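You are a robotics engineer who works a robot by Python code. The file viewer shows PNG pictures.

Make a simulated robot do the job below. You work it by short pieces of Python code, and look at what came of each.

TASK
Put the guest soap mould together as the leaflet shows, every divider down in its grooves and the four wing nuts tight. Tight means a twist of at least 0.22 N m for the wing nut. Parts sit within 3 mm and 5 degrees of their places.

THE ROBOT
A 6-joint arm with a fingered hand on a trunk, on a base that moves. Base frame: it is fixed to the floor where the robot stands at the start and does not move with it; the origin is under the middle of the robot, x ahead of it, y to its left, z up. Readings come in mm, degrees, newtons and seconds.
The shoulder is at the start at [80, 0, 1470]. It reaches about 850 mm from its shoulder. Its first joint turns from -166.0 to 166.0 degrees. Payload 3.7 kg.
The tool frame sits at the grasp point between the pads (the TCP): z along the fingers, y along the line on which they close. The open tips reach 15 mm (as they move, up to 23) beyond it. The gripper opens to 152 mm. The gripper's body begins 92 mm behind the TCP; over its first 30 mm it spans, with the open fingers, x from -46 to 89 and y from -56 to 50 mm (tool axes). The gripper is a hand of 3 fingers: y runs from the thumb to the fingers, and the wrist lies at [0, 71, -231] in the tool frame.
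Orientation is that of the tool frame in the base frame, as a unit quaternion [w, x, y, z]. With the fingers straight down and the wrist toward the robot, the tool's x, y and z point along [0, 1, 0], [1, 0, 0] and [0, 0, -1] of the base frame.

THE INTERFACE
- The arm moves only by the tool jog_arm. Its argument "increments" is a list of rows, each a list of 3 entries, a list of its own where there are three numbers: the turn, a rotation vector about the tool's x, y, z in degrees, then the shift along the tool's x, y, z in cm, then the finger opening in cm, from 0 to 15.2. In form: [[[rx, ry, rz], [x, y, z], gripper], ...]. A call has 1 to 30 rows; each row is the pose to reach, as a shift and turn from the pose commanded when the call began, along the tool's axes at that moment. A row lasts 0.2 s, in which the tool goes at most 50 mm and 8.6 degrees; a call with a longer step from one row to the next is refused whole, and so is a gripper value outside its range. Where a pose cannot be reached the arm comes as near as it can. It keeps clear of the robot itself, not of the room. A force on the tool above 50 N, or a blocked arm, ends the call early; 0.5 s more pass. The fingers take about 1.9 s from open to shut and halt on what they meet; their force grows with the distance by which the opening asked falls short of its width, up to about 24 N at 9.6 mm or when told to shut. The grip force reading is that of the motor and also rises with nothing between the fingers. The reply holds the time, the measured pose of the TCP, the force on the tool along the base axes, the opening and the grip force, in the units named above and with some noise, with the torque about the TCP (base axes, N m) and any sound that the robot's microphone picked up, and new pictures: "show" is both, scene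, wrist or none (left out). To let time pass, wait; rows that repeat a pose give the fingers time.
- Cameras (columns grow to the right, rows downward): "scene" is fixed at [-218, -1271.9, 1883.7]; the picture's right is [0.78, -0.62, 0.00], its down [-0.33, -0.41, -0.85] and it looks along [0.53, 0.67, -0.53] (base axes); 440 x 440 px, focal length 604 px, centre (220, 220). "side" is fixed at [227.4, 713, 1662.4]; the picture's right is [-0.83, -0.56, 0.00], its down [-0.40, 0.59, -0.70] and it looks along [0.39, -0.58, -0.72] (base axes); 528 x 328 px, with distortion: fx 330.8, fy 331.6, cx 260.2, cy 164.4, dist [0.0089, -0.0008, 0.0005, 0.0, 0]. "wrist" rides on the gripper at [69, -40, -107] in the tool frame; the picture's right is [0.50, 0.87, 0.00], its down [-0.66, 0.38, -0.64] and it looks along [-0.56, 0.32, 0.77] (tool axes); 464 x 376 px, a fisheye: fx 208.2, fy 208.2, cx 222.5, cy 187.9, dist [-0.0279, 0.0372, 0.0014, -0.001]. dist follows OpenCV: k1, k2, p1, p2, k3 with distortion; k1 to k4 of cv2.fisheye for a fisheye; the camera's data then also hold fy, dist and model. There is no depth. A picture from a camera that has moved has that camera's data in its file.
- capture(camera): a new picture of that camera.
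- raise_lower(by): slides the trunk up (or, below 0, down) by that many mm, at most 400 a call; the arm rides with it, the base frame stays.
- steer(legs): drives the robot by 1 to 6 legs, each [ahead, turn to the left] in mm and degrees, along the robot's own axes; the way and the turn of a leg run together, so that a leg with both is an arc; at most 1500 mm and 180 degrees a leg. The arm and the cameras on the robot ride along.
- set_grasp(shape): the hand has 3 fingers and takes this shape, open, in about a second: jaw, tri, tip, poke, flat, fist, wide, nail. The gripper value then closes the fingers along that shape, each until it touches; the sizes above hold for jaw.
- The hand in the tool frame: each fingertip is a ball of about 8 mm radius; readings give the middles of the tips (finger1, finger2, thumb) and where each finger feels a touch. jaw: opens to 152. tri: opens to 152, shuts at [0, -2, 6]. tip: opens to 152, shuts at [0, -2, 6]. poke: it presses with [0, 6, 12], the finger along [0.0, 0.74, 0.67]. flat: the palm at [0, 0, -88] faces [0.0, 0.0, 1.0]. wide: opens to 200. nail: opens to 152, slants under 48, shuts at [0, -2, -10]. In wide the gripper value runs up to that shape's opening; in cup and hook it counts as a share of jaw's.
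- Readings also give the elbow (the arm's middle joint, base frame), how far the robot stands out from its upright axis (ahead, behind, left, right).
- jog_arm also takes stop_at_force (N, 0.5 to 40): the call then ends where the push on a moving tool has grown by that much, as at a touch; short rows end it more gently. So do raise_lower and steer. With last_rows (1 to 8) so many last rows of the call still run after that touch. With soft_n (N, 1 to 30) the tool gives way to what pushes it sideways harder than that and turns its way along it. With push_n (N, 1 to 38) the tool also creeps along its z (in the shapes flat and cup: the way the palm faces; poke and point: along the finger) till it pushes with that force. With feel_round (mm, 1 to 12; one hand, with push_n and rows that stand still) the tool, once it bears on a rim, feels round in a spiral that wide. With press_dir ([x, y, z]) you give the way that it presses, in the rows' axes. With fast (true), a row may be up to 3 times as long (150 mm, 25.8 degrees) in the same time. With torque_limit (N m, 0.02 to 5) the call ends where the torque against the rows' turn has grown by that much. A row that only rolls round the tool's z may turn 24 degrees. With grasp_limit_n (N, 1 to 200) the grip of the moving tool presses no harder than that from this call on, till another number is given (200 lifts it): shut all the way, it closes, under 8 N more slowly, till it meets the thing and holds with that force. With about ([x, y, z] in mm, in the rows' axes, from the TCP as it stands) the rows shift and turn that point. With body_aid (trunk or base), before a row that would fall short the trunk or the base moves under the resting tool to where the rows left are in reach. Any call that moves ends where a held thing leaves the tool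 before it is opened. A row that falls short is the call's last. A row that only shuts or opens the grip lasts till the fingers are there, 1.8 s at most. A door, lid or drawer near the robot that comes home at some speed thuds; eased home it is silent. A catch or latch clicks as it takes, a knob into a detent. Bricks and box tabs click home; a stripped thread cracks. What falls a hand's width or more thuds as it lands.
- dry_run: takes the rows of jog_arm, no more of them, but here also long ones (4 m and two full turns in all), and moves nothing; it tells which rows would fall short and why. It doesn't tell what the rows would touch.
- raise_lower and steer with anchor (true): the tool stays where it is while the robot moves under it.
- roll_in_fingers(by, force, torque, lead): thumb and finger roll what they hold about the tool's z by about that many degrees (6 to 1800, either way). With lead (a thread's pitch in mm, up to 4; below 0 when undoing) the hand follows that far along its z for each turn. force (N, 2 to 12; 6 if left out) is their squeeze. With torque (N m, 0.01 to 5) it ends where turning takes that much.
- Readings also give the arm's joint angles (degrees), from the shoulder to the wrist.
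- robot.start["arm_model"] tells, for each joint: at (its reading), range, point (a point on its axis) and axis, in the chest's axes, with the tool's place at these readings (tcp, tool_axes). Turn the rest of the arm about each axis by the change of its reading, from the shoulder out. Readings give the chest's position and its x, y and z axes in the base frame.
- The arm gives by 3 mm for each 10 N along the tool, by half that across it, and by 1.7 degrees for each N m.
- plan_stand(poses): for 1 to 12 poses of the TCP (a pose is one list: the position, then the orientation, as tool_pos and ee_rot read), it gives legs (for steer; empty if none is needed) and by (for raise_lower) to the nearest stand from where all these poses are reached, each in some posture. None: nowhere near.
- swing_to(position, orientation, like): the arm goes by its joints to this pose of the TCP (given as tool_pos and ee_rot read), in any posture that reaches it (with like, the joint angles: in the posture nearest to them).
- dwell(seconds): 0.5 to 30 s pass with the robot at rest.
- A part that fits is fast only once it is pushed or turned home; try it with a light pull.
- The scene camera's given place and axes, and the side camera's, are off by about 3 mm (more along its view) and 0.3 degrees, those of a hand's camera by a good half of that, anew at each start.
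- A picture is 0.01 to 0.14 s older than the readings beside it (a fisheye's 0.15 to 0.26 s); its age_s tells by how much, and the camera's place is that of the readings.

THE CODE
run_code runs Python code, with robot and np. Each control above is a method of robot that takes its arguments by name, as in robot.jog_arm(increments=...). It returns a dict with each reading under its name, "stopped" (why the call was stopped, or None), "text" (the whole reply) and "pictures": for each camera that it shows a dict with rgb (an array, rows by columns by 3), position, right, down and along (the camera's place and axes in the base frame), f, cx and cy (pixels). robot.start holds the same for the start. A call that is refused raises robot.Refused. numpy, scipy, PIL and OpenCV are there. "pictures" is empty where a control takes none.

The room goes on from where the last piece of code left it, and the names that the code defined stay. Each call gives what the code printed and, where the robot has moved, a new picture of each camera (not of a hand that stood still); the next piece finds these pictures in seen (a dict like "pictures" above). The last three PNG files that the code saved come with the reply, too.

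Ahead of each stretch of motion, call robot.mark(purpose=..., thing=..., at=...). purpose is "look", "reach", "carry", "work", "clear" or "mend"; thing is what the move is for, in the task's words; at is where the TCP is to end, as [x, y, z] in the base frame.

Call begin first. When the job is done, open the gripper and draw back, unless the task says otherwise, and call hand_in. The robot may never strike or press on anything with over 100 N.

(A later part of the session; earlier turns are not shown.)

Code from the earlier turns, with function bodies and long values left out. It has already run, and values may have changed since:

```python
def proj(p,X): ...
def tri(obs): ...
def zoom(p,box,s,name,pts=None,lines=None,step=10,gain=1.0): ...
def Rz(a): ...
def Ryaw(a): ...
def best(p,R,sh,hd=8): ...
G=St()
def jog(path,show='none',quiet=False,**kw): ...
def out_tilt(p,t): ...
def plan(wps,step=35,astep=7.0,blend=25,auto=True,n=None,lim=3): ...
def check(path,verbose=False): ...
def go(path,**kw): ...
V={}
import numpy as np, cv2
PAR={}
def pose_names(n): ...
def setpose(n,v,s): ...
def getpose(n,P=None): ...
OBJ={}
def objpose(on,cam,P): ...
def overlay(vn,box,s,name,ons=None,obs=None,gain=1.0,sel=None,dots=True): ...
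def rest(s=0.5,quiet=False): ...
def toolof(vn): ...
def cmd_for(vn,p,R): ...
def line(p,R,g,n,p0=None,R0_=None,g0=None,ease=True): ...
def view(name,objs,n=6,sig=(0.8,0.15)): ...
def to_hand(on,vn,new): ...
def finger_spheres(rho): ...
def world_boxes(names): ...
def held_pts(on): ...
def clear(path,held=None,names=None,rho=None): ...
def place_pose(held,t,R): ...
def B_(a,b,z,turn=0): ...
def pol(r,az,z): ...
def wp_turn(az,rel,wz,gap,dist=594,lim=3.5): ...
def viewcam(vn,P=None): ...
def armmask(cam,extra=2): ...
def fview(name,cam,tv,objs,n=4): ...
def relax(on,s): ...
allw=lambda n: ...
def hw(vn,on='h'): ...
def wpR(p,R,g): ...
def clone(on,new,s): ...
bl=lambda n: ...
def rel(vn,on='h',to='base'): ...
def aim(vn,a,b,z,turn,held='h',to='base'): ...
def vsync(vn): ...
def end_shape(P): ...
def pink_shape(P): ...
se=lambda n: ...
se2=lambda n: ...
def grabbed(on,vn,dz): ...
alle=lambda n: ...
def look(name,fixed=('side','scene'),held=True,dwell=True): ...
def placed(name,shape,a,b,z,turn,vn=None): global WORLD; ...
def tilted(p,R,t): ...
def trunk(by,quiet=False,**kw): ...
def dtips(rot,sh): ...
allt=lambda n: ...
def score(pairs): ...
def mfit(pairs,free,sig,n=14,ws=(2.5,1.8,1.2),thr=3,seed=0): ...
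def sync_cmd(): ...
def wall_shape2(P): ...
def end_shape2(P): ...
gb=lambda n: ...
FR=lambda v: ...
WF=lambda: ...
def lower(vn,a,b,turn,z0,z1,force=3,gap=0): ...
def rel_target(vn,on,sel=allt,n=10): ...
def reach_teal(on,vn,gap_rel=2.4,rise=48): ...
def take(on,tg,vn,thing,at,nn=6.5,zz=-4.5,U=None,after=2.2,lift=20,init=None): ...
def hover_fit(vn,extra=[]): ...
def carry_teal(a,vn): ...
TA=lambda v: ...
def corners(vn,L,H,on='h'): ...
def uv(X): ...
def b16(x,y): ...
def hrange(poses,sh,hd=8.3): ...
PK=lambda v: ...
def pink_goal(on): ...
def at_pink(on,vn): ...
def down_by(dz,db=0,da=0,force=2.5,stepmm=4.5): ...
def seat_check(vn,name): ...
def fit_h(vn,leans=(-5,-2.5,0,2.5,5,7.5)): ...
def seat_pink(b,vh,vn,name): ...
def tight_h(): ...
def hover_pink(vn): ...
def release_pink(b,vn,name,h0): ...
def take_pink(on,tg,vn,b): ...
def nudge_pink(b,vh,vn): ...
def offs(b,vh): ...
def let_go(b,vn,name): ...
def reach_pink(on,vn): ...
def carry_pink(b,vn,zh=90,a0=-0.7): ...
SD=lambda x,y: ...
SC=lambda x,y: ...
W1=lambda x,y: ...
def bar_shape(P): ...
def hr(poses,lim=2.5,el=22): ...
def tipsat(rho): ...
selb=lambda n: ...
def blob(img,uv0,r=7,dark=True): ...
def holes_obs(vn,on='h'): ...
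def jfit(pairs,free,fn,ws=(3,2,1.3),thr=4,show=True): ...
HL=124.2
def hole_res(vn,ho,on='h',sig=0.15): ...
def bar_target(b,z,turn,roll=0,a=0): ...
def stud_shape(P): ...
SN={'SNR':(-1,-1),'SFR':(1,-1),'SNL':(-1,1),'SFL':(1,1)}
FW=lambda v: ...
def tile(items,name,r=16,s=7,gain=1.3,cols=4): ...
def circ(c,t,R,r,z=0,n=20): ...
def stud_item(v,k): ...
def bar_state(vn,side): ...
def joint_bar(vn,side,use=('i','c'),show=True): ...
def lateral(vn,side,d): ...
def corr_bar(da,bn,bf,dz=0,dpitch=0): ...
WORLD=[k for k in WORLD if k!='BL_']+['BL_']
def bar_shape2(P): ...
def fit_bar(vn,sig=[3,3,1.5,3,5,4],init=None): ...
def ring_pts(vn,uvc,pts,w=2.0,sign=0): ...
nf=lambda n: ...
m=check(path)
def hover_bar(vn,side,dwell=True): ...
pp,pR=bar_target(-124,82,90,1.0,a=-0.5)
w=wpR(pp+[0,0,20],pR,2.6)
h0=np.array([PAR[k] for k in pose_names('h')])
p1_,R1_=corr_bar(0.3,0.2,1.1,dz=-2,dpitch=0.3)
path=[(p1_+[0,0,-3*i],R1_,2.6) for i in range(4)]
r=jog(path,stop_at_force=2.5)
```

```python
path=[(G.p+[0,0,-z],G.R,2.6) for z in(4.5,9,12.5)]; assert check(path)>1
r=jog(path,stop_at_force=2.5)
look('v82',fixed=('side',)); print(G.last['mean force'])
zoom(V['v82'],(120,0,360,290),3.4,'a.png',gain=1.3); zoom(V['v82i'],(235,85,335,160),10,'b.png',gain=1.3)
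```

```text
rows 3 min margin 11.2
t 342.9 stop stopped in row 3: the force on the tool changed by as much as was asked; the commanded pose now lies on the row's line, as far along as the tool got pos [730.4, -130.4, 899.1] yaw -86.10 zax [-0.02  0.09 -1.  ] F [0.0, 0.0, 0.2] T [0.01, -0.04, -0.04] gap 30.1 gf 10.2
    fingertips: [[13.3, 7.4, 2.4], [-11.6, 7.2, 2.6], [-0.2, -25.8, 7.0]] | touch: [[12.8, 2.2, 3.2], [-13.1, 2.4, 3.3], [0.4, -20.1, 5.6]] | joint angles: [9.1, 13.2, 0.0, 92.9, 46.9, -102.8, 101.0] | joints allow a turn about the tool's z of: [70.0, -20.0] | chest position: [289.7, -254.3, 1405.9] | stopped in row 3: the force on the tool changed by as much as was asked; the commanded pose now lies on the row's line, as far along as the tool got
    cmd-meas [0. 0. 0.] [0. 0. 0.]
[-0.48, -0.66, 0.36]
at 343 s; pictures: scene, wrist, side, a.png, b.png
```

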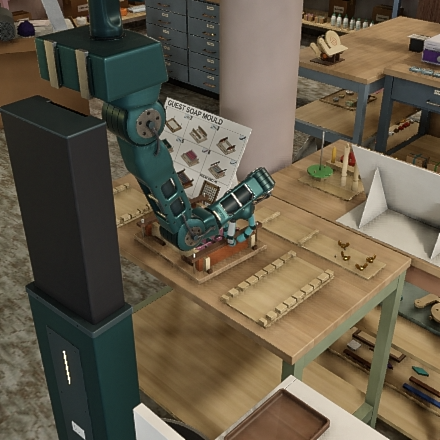

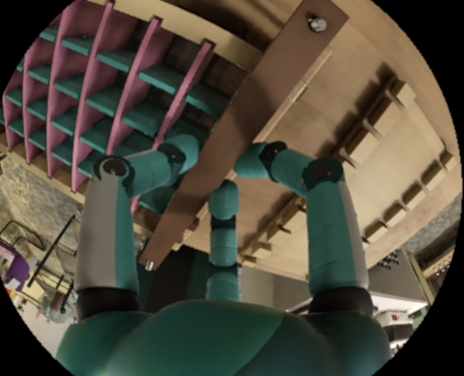

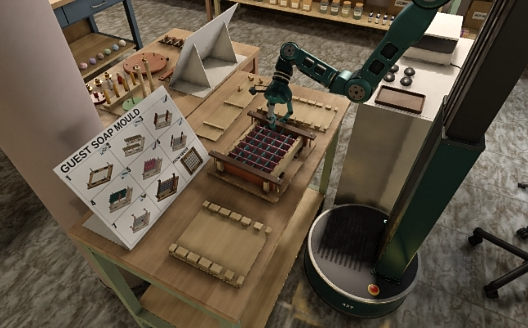

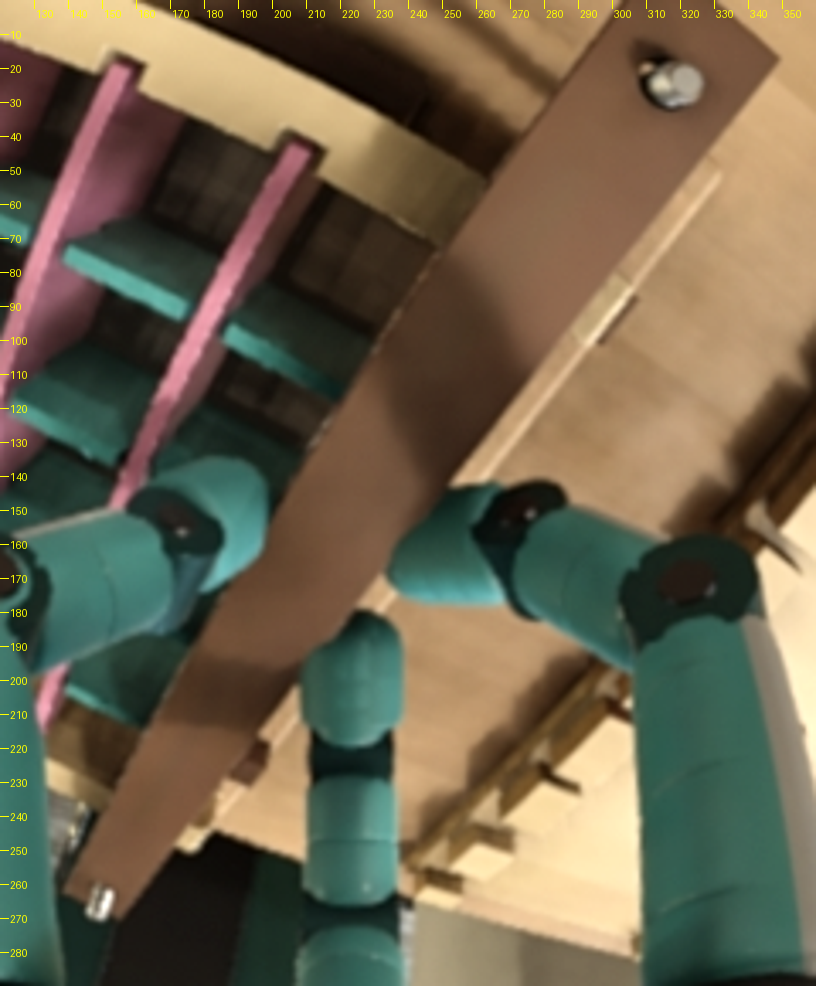

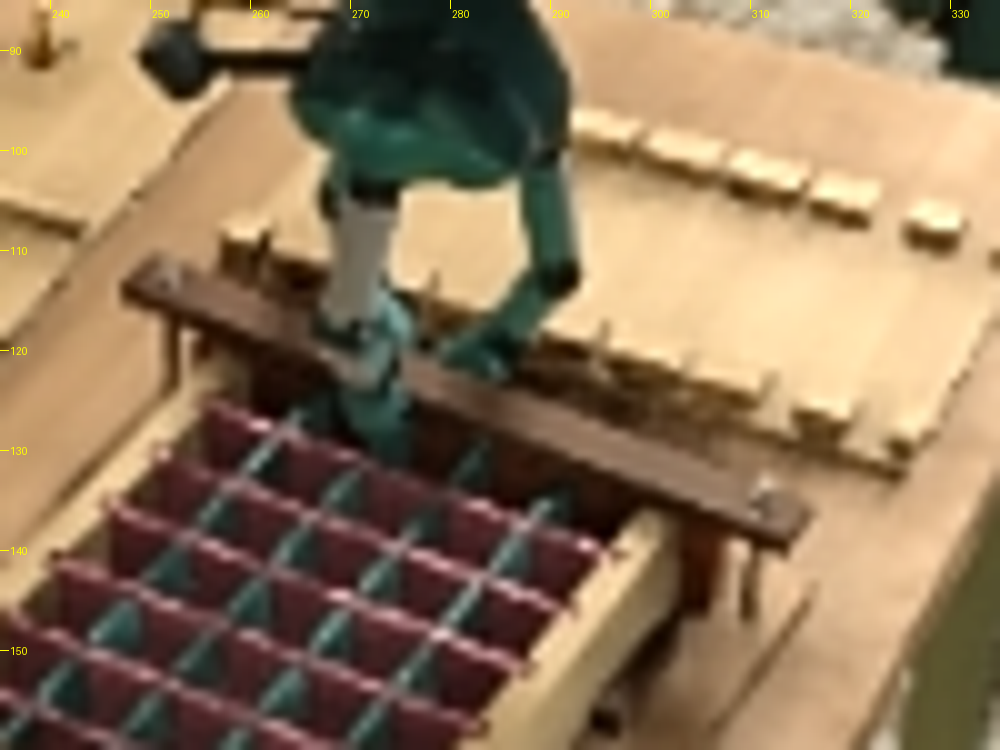

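```python
sync_cmd()
r=jog([(G.p+[0,0,-3],G.R,2.6)],stop_at_force=4)
robot.mark(purpose='clear',thing='second clamp bar',at=list(G.p+[0,0,20]))
r=jog([(G.p,G.R,4.2)]); sync_cmd()
setpose('BR_',[0,-124,54.4,0,0,90],[.7,.7,.3,.1,.3,.3]); OBJ['BR_']=dict(shape=bar_shape,frame='base'); WORLD=[k for k in WORLD if k!='BR_']+['BR_']
look('v83',fixed=('side','scene'),held=False); vn='v83'; relax('Vv83',[2,2,2,.3,.3,.3])
o=mfit(FW(vn)+[(vn,k,lambda n:n.startswith('top')) for k in WORLD if k[0]=='P'],pose_names('V'+vn),[1.2,1.2,1.2,.15,.15,.15],n=6,thr=5)
overlay(vn,(120,0,360,290),3.4,'a.png',ons=['BR_'],gain=1.3); overlay('v83i',(200,85,335,200),7.5,'b.png',ons=['BR_','BL_'],gain=1.3)
zoom(V['v71'],(330,60,430,150),10,'c.png',gain=1.2)
```

```text
t 344.5 stop stopped in row 1: the force on the tool changed by as much as was asked; the commanded pose now lies on the row's line, as far along as the tool got pos [731.7, -131.4, 898.0] yaw -86.10 zax [-0.02  0.09 -0.99] F [-0.1, -2.0, -0.7] T [0.0, -0.03, -0.01] gap 28.8 gf 9.5
    fingertips: [[12.9, 7.7, 2.7], [-11.6, 7.2, 2.6], [-0.2, -25.8, 7.0]] | touch: [[12.6, 2.0, 2.6], [-12.4, 1.6, 3.2], [0.3, -19.8, 6.4]] | joint angles: [9.0, 13.3, 0.0, 92.7, 46.8, -102.7, 101.0] | joints allow a turn about the tool's z of: [70.0, -20.0] | chest position: [289.4, -255.3, 1406.7] | stopped in row 1: the force on the tool changed by as much as was asked; the commanded pose now lies on the row's line, as far along as the tool got
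    cmd-meas [0. 0. 0.] [0. 0. 0.]
t 345.9 stop None pos [731.9, -128.7, 897.7] yaw -85.98 zax [-0.02  0.09 -1.  ] F [0.4, -0.4, 0.0] T [0.02, 0.01, 0.02] gap 41.8 gf 0.2
    mean force: [0.2, -1.55, 0.35] | fingertips: [[25.9, 15.1, 6.1], [-26.0, 15.2, 5.9], [0.2, -30.0, 7.1]] | joint angles: [8.9, 13.3, 0.0, 92.7, 46.8, -102.7, 101.1] | joints allow a turn about the tool's z of: [70.0, -20.0] | chest position: [289.5, -254.8, 1406.7]
    cmd-meas [-0.2 -2.7  0.3] [ 0.12 -0.11 -0.12]
scores [4917, 4906, 4898, 4891, 2682, 2541]
n 1412 median |r| 0.35
at 346 s; pictures: scene, wrist, side, a.png, b.png, c.png
```

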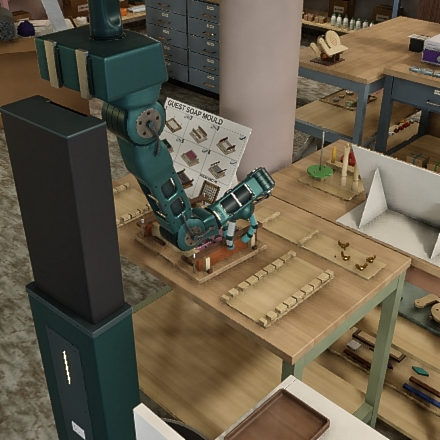

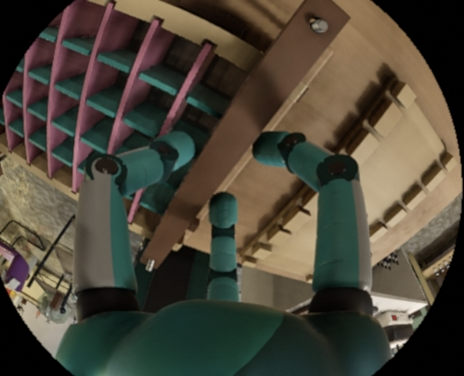

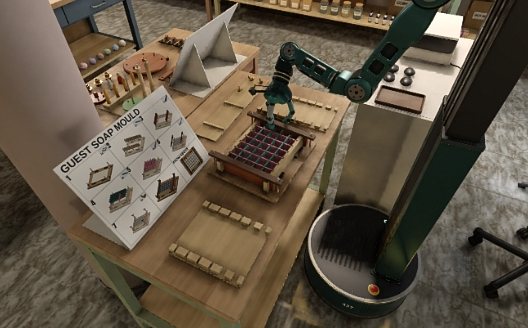

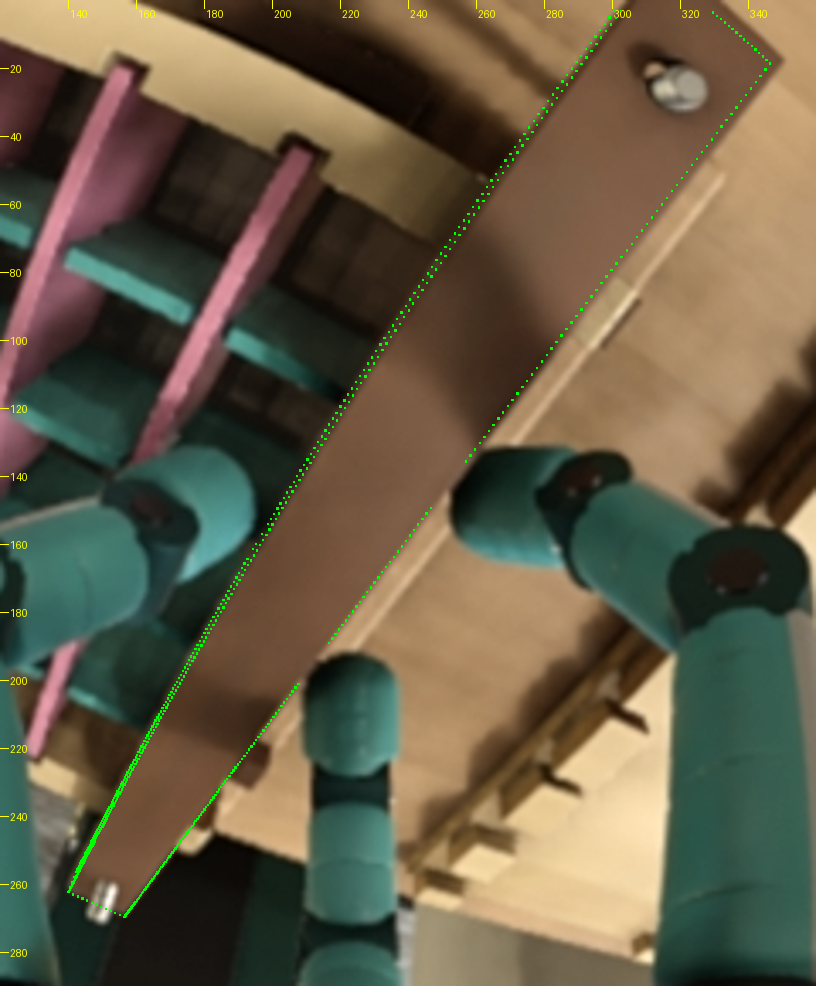

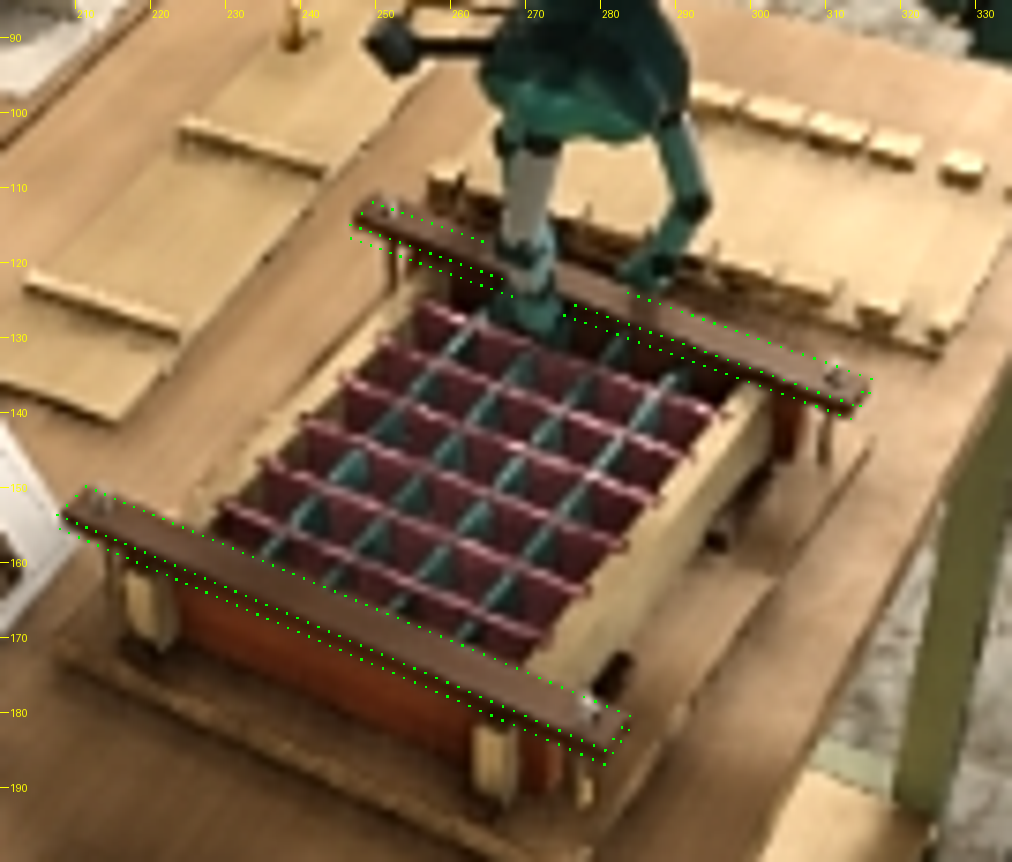

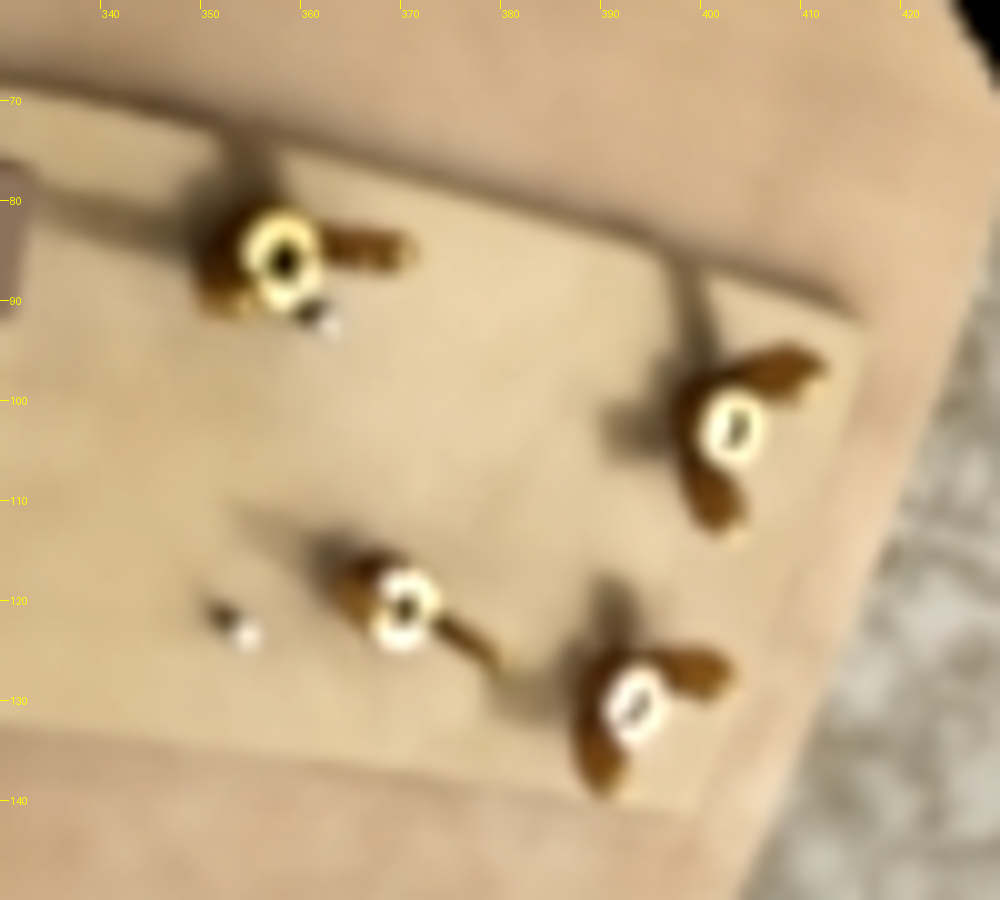

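```python
print(G.last['text'])
OBJ['BR_']=dict(shape=bar_shape2,frame='base'); relax('BR_',[1,1,3,2,2,.4])
o=mfit([('v83','BR_',lambda n:n.startswith('top')),('v83i','BR_',selb if False else (lambda n:not n.startswith('hole')))],pose_names('BR_'),[.5,.5,2,.6,.5,.2],n=12)
print(corners('v83',124,8.7,'BR_'))
overlay('v83',(120,0,360,290),3.4,'a.png',ons=['BR_'],gain=1.3,obs=o)
c=viewcam('v83'); its=[]
for k in('SNR','SFR'):
    ts,Rs=objpose(k,c,PAR); its.append(('v83',proj(c,ts+[0,0,-6])[0],k,[circ(c,ts,Rs,2.4,0),circ(c,ts,Rs,4,-13.1)]))
tile(its,'b.png',r=20,s=12,cols=2)
zoom(V['v83c'],(185,215,275,275),11,'c.png',gain=1.2)
```

```text
time_s: 346.4
tool_pos: [731.9, -128.9, 897.8]
ee_rot: [-0.047, 0.998, 0.034, -0.008]
wrist_force: [-0.6, -0.1, 1.5]
mean force: [-0.19, -0.08, 0.58]
ft_torque: [0.0, -0.04, 0.01]
finger_gap: 41.6
grip_force: 0.1
shape: jaw
fingertips: [[25.9, 15.1, 6.1], [-26.0, 15.2, 5.9], [0.2, -30.0, 7.1]]
joint angles: [8.9, 13.3, 0.0, 92.7, 46.8, -102.7, 101.1]
elbow: [484.3, -234.9, 1080.7]
trunk travel left (down, up): [-767.0, 73.0]
robot x, y, heading: [288.9, -251.7, 11.6]
stands out: [559.0, 268.0, 304.0, 304.0]
chest position: [289.3, -252.6, 1405.8]
chest axes: [[0.9802, 0.198, 0.0], [-0.198, 0.9802, 0.0], [0.0, 0.0, 1.0]]
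scores [1081, 1081, 1081, 1081, 1081, 1081, 1081, 1081, 1080, 1080, 1058, 1054]
n 368 median |r| 0.30 BR_.x=-1.47(0.27)  BR_.y=-122.96(0.11)  BR_.z=58.16(0.27)  BR_.rx=-1.98(0.16)  BR_.ry=0.25(1.08)  BR_.rz=90.05(0.08)
[[ 122.5 -122.8   62.4]
 [-125.4 -123.1   53.9]
 [ 122.8 -122.9   53.8]
 [-125.1 -123.1   45.2]]
at 346 s; pictures: a.png, b.png, c.png
```

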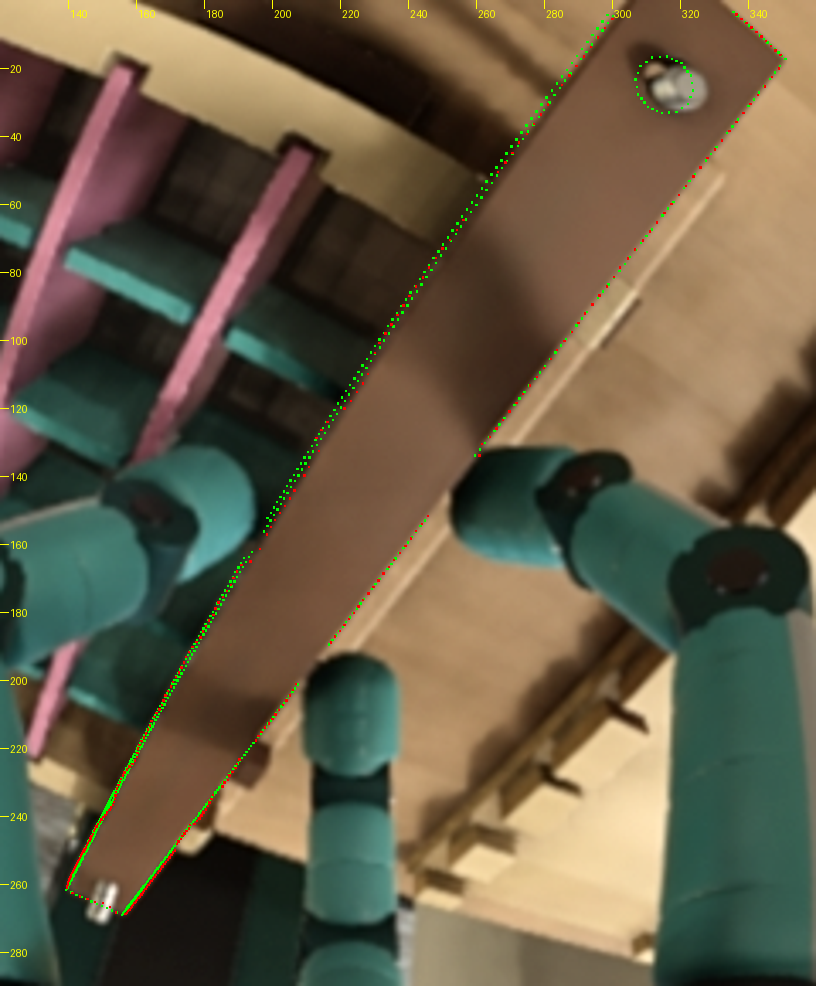

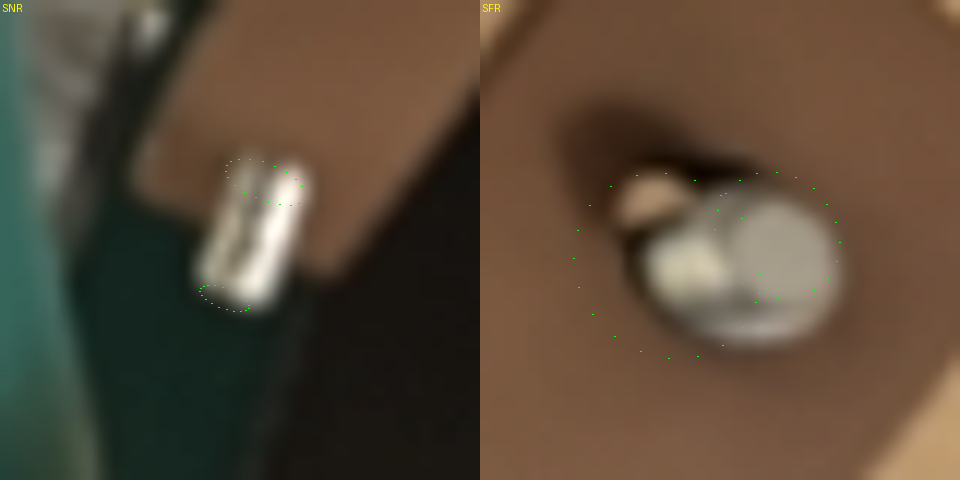

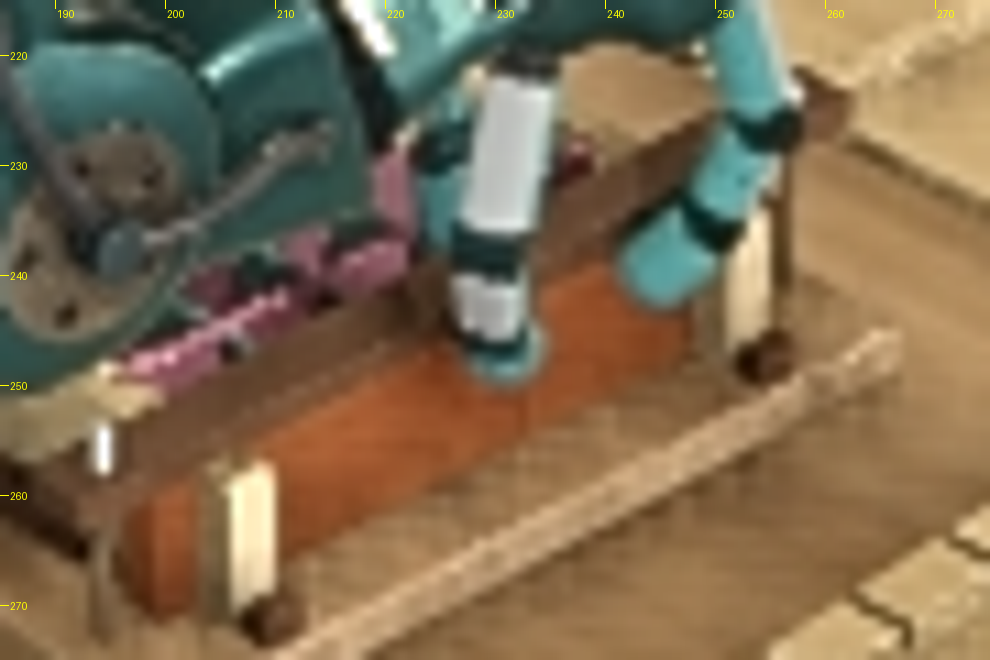

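```python
fview('v84i','side','v83',WORLD,n=24); fview('v84c','scene','v83',WORLD,n=24); view('v84',WORLD,n=10)
for k in pose_names('Vv84'): PAR[k]=PAR[k.replace('v84','v83')]
overlay('v84',(100,0,360,240),4,'a.png',ons=['T1','T2','T3','P6','P5','wF'],gain=1.8)
zoom(V['v84i'],(240,100,325,155),12,'b.png',gain=1.5)
overlay('v84c',(180,210,275,278),11,'c.png',ons=['eR','BR_'],gain=1.2)
```

```text
at 346 s; pictures: a.png, b.png, c.png
```

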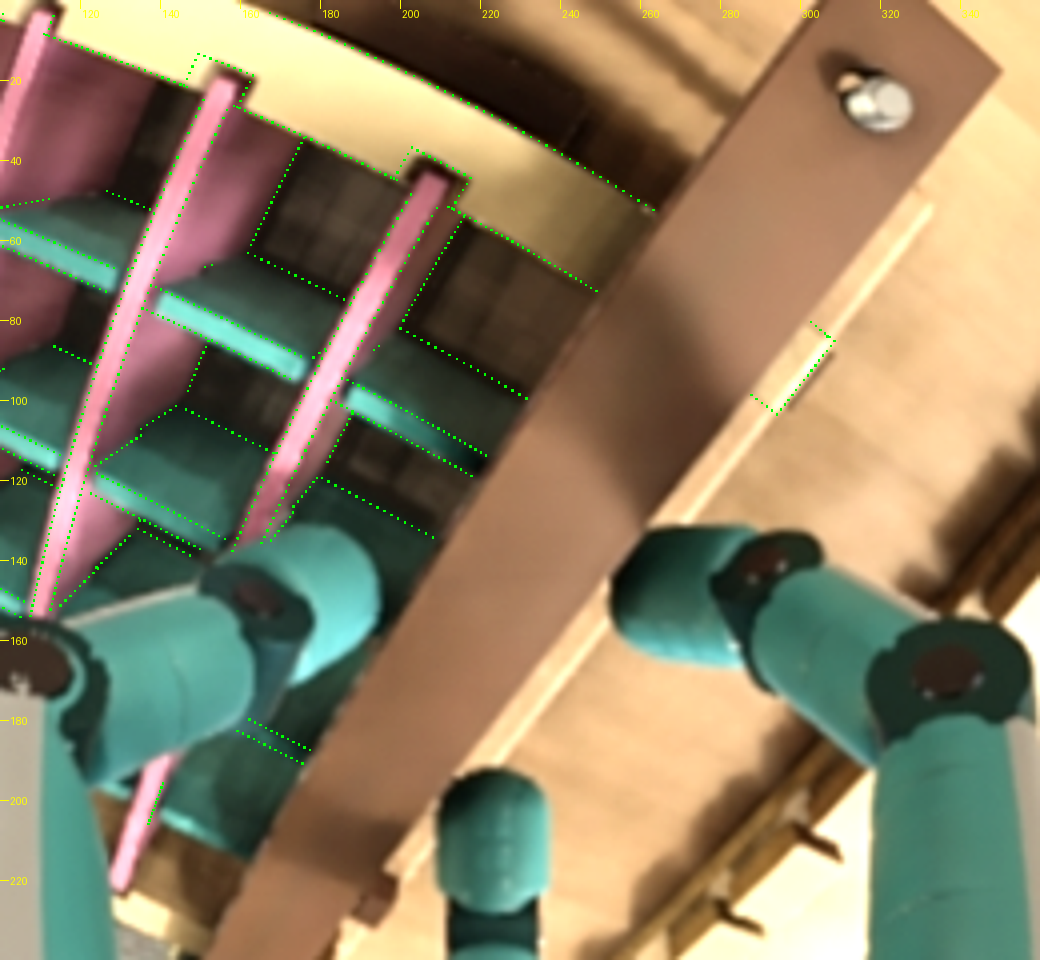

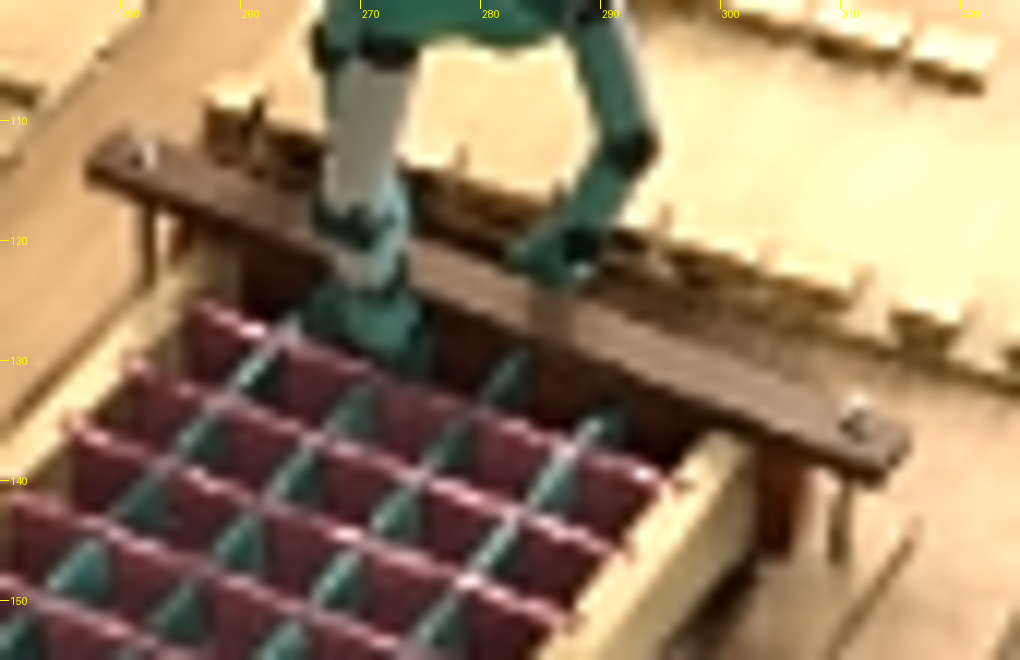

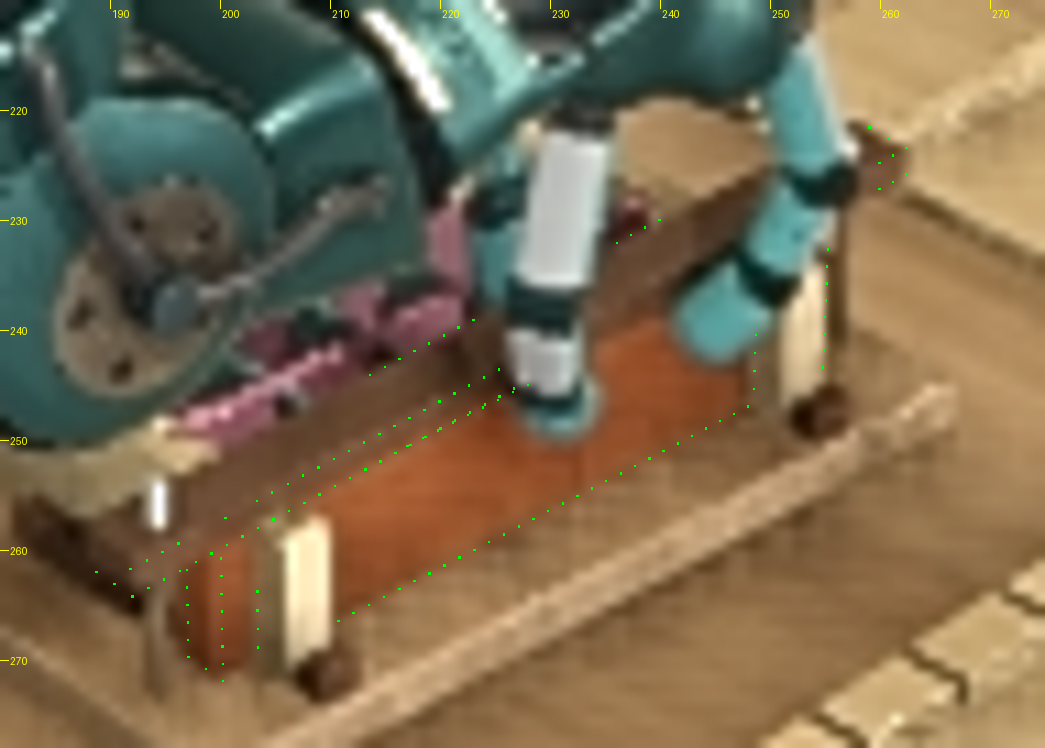

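```python
V['v71']['objs']=['B2','h']; relax('Vv71',[2,2,2,.2,.2,.3]); OBJh=OBJ['h']; V['v71']['objs']=['B2']
o=mfit([('v71','B2',selb)],pose_names('Vv71'),[1.5,1.5,1,.1,.1,.1],n=8,thr=4); print([round(float(PAR[k]),2) for k in pose_names('Vv71')])
N0={'n1':(1029.3,-296,841),'n2':(986.9,-342.9,840.6),'n3':(1033.5,-397.6,842),'n4':(984.5,-404.9,840.7)}
its=[]
for k,X in N0.items():
    for v in('v63','v67','v71','v79','sc66'):
        c=viewcam(v); u=proj(c,np.array(X))[0]
        if 0<u[0]<464 and 0<u[1]<376: its.append((v,u,'%s %s %d,%d'%(k,v,int(u[0])-28,int(u[1])-28),[[u]]))
tile(its,'a.png',r=28,s=5,cols=4,gain=1.0)
```

```text
scores [526, 526, 526, 526, 526, 526, -51, -51]
n 196 median |r| 0.13 
[-2.82, -1.07, 1.11, -0.05, 0.05, -0.34]
at 346 s; pictures: a.png
```

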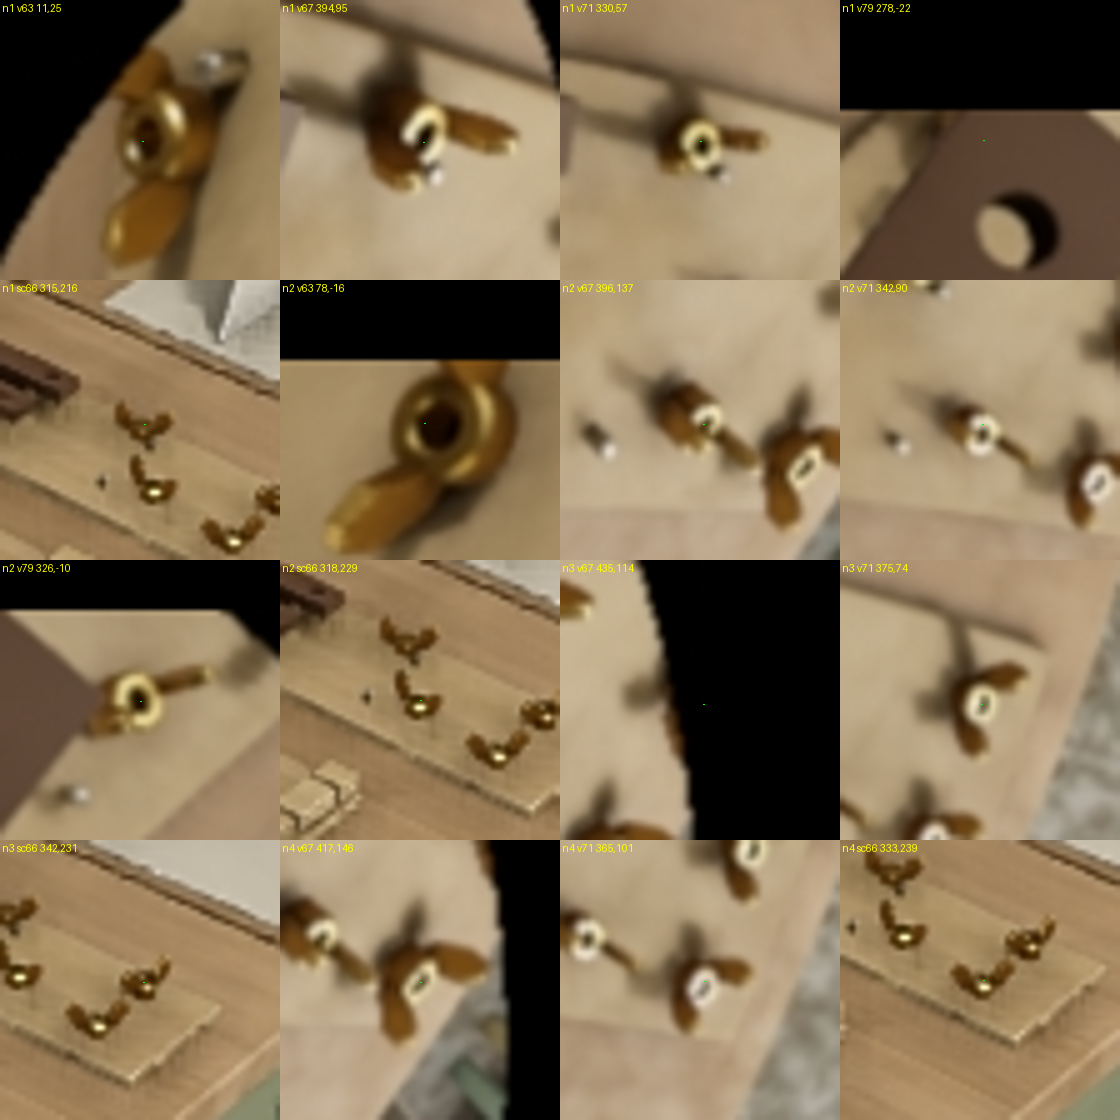

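```python
def TP(v,ox,oy,x,y): return (viewcam(v),np.array([ox+(x%280)/5,oy+(y%280)/5]))
obs_={
'n1':[TP('v63',11,25,147,133),TP('v67',394,95,425,136),TP('v71',330,57,702,145)],
'n1a':[TP('v63',11,25,113,250),TP('v67',394,95,412,183),TP('v71',330,57,680,168),TP('sc66',315,216,118,406)],
'n1b':[TP('v67',394,95,514,145),TP('v71',330,57,763,141),TP('sc66',315,216,168,417)],
'peg1':[TP('v63',11,25,210,63),TP('v67',394,95,435,175),TP('v71',330,57,723,174)],
'n2':[TP('v63',78,-16,437,425),TP('v67',396,137,707,421),TP('v71',342,90,982,433),TP('v79',326,-10,138,700)],
'n2a':[TP('v63',78,-16,338,535),TP('v67',396,137,697,446),TP('sc66',318,229,402,675)],
'n2b':[TP('v67',396,137,755,462),TP('v71',342,90,1028,461),TP('v79',326,-10,207,675)],
'peg2':[TP('v67',396,137,607,448),TP('v71',342,90,903,446),TP('v79',326,-10,81,795)],
'n3':[TP('v71',375,74,982,705),SC(851,416),SD(622,150)],
'n3a':[TP('v71',375,74,1025,672),SC(880,390),SD(592,118)],
'n3b':[TP('v71',375,74,977,752),SC(826,410),SD(645,140)],
'n4':[TP('v67',417,146,421,983),TP('v71',365,101,703,987),SC(791,468)],
'n4a':[TP('v67',417,146,484,968),TP('v71',365,101,749,970),SC(826,445)],
'n4b':[TP('v67',417,146,400,1042),TP('v71',365,101,687,1030),SC(756,450)]}
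NP={}
for k,o_ in obs_.items():
    X,e=tri(o_); NP[k]=X; print(k,X.round(1),[np.round(x,1).tolist() for x in e])
for k in('n1','n2','n3','n4'):
    d=NP[k+'a']-NP[k+'b']; print(k,'span',np.linalg.norm(d[:2]).round(1),'dir',np.degrees(np.arctan2(d[1],d[0])).round(1),'mid',((NP[k+'a']+NP[k+'b'])/2).round(1),'r',np.linalg.norm((NP[k]-G.sh)[:2]).round(0),'az',np.degrees(np.arctan2(*(NP[k]-G.sh)[[1,0]])).round(1))
print('tray',tri([(viewcam('v71'),np.array([416.3,92.5])),SC(950,452)]),tri([(viewcam('v71'),np.array([399.5,141.5])),SC(833,544)]))
```

```text
n1 [1029.5 -297.3  840.1] [[0.1, -0.1], [-0.2, 1.1], [0.0, -0.8]]
n1a [1021.  -283.4  851.7] [[-0.0, 1.2], [-0.7, 1.4], [-0.5, -0.5], [0.7, -0.0]]
n1b [1037.  -308.7  851.4] [[-1.1, 0.9], [-0.3, -0.2], [0.5, -0.3]]
peg1 [1023.3 -310.3  837.5] [[0.1, -0.0], [-0.2, 0.7], [0.1, -0.5]]
n2 [ 986.2 -343.6  840.1] [[-0.8, -0.9], [-1.0, 0.9], [0.1, -1.3], [0.9, 0.6]]
n2a [ 985.6 -327.9  851. ] [[-0.0, 0.0], [0.2, -0.0], [-0.1, 0.0]]
n2b [ 984.8 -359.   849.6] [[-0.3, 0.4], [0.3, -1.2], [0.8, 0.9]]
peg2 [ 972.6 -317.1  837. ] [[0.1, 0.1], [-0.1, -1.0], [1.0, 0.8]]
n3 [1033.5 -397.3  843.2] [[0.3, 0.1], [-0.1, 0.1], [-0.1, 0.0]]
n3a [1049.9 -399.5  852.2] [[-0.1, -0.0], [0.0, 0.0], [0.0, -0.0]]
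n3b [1018.9 -394.5  852.5] [[0.5, 0.3], [0.1, -0.2], [0.0, 0.3]]
n4 [ 983.8 -405.2  841.2] [[-0.2, 0.6], [0.3, -0.6], [-0.1, 0.1]]
n4a [ 997.6 -411.7  851.3] [[-0.1, 0.6], [0.3, -0.6], [-0.2, 0.1]]
n4b [ 970.  -395.2  851.4] [[0.1, 0.9], [0.1, -0.8], [-0.1, 0.1]]
n1 span 29.9 dir 122.3 mid [1029.  -296.1  851.5] r 665.0 az -5.2
n2 span 31.1 dir 88.4 mid [ 985.2 -343.4  850.3] r 628.0 az -9.8
n3 span 31.3 dir -9.1 mid [1034.4 -397.   852.4] r 685.0 az -13.6
n4 span 32.2 dir -30.9 mid [ 983.8 -403.5  851.4] r 639.0 az -15.3
tray (array([1061.5 , -432.74,  830.72]), [array([ 0.51, -0.2 ]), array([-0.3 ,  0.18])]) (array([ 965.08, -446.27,  832.37]), [array([ 0.25, -0.09]), array([-0.18,  0.07])])
at 346 s; pictures: none, as the robot has not moved
```

```python
def yaw_range(p,h,sh=None,lim=2):
    sh=G.sh if sh is None else sh; s=np.r_[sh[:2],h]; az=np.degrees(np.arctan2(*(p-s)[[1,0]])); ok=[]
    for rel_ in range(-180,0,2):
        m,q=best(p,Ryaw(az+rel_),s,G.hd)
        if q is not None and m>lim and q[2]>22: ok.append(round(az+rel_))
    return (ok[0],ok[-1]) if ok else None
for k,s in SN.items():
    p=B_(s[0]*124,s[1]*124,80)[0]; print(k,p.round(0),'r',np.linalg.norm((p-G.sh)[:2]).round(0),[(h,yaw_range(p,h)) for h in(1200,1250,1300,1350,1400,1440,1475)])
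p=B_(-124,-124,80)[0]
for back in(80,130,180): print('back',back,[(h,yaw_range(p,h,G.sh-back*Rz(G.hd)[:,0])) for h in(1400,1440,1475)])
for k,ys in(('n1',(-147.7,)),('n2',(-121.6,-178)),('n3',(-159.1,)),('n4',(-180.9,-120.9))):
    p=NP[k].copy(); p[2]=844
    for y in ys: print(k,y,[(tl,hr([(p+[0,0,z],out_tilt(p,tl)@Ryaw(y)) for z in(0,25)],el=18)) for tl in(0,2,4,6,8,10)])
```

```text
SNR [ 585. -130.  921.] r 242.0 [(1200, None), (1250, None), (1300, None), (1350, (-144, -94)), (1400, (-146, -80)), (1440, (-146, -68)), (1475, (-146, -58))]
SFR [ 832. -115.  921.] r 480.0 [(1200, (-149, -117)), (1250, (-151, -99)), (1300, (-153, -85)), (1350, (-155, -71)), (1400, (-155, -53)), (1440, (-157, -31)), (1475, (-157, -53))]
SNL [569. 117. 921.] r 407.0 [(1200, None), (1250, (-104, -78)), (1300, (-106, -56)), (1350, (-108, -42)), (1400, (-110, -28)), (1440, (-110, -16)), (1475, (-112, -2))]
SFL [816. 133. 921.] r 581.0 [(1200, (-129, -37)), (1250, (-129, -43)), (1300, (-131, -51)), (1350, (-131, -63)), (1400, (-133, -79)), (1440, (-133, -99)), (1475, (-135, -133))]
back 80 [(1400, (-148, -78)), (1440, (-150, -66)), (1475, (-150, -56))]
back 130 [(1400, (-149, -73)), (1440, (-149, -61)), (1475, (-151, -51))]
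back 180 [(1400, (-150, -66)), (1440, (-150, -54)), (1475, (-152, -38))]
n1 -147.7 [(0, None), (2, (1029, 1139)), (4, (979, 1189)), (6, (939, 1219)), (8, (909, 1239)), (10, (909, 1259))]
n2 -121.6 [(0, (1059, 1109)), (2, (999, 1179)), (4, (959, 1209)), (6, (929, 1239)), (8, (909, 1259)), (10, (909, 1279))]
n2 -178 [(0, (1069, 1309)), (2, (1069, 1319)), (4, (1069, 1339)), (6, (1069, 1349)), (8, (1059, 1359)), (10, (1059, 1369))]
n3 -159.1 [(0, None), (2, None), (4, None), (6, (1049, 1119)), (8, (989, 1169)), (10, (949, 1199))]
n4 -180.9 [(0, (909, 1279)), (2, (909, 1289)), (4, (909, 1309)), (6, (909, 1319)), (8, (909, 1339)), (10, (909, 1349))]
n4 -120.9 [(0, None), (2, None), (4, None), (6, (1009, 1159)), (8, (969, 1199)), (10, (929, 1229))]
at 346 s; pictures: none, as the robot has not moved
```

```python
pt,Rt_=toolof('v83'); tgt=B_(62,-109,54.4+14)[0]; p1_,R1_=cmd_for('v83',tgt,Ryaw(-86.3))
robot.mark(purpose='mend',thing='second clamp bar',at=list(tgt))
path=plan([wpR(G.p+[0,0,24],G.R,4.2),wpR(p1_+[0,0,13],R1_,4.2)],blend=8,step=20); clear(path); assert check(path)>1
r=go(path)
r=jog([(p1_+[0,0,z],R1_,4.2) for z in(9,5,2,-1)],stop_at_force=5); sync_cmd()
look('v85',fixed=('side',),held=False); print(G.last['mean force'],G.last['tool_pos'],p1_)
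vn='v85'; relax('Vv85',[2,2,2,.3,.3,.3])
o=mfit(FW(vn)+[(vn,k,lambda n:n.startswith('top')) for k in WORLD if k[0]=='P'],pose_names('V'+vn),[1.2,1.2,1.2,.15,.15,.15],n=6,thr=5)
setpose('BR_',[0,-124,54.4,0,0,90],[1,1,3,2,2,.4])
overlay(vn,(100,0,360,290),3.4,'a.png',ons=['BR_'],gain=1.3); print(getpose('base')[1].T@(toolof(vn)[0]-getpose('base')[0]))
```

```text
0:BR_/h 4:BR_/h 6:BR_/h 6:BR_/h 6:BR_/h
rows 5 min margin 9.4
t 347.7 stop None pos [769.4, -104.5, 923.9] yaw -86.45 zax [ 0.01  0.   -1.  ] F [-1.0, 0.2, 0.3] T [-0.01, 0.02, 0.02] gap 41.6 gf 0.0
    fingertips: [[25.9, 15.1, 6.1], [-26.0, 15.2, 5.9], [0.2, -30.0, 7.1]] | joint angles: [2.6, 20.5, 0.0, 89.3, 40.8, -101.6, 106.7] | joints allow a turn about the tool's z of: [60.0, -20.0] | chest position: [289.3, -252.6, 1405.8]
    cmd-meas [-0.16 -0.6  -0.55] [ 0.   -0.1   0.07]
t 349.1 stop stopped in row 4: the force on the tool changed by as much as was asked; the commanded pose now lies on the row's line, as far along as the tool got pos [771.2, -106.2, 914.8] yaw -86.56 zax [ 0.01  0.   -1.  ] F [0.6, -1.1, 1.3] T [-0.04, -0.06, 0.01] gap 41.6 gf 0.1
    fingertips: [[24.8, 13.6, 6.4], [-26.0, 15.2, 5.9], [0.2, -30.0, 7.1]] | touch: [[23.7, 14.4, 16.0], -, -] | joint angles: [2.8, 20.1, 0.0, 88.0, 40.6, -100.2, 105.4] | joints allow a turn about the tool's z of: [60.0, -20.0] | chest position: [289.4, -252.8, 1405.8] | stopped in row 4: the force on the tool changed by as much as was asked; the commanded pose now lies on the row's line, as far along as the tool got
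    cmd-meas [0. 0. 0.] [0. 0. 0.]
[0.49, -0.13, 1.48] [769.1, -107.1, 915.4] [ 769.24 -105.1   910.35]
scores [5439, 5437, 5436, 5434, 5432, 3884]
n 1407 median |r| 0.25 
[  62.1  -109.54   73.39]
at 350 s; pictures: scene, wrist, side, a.png
```

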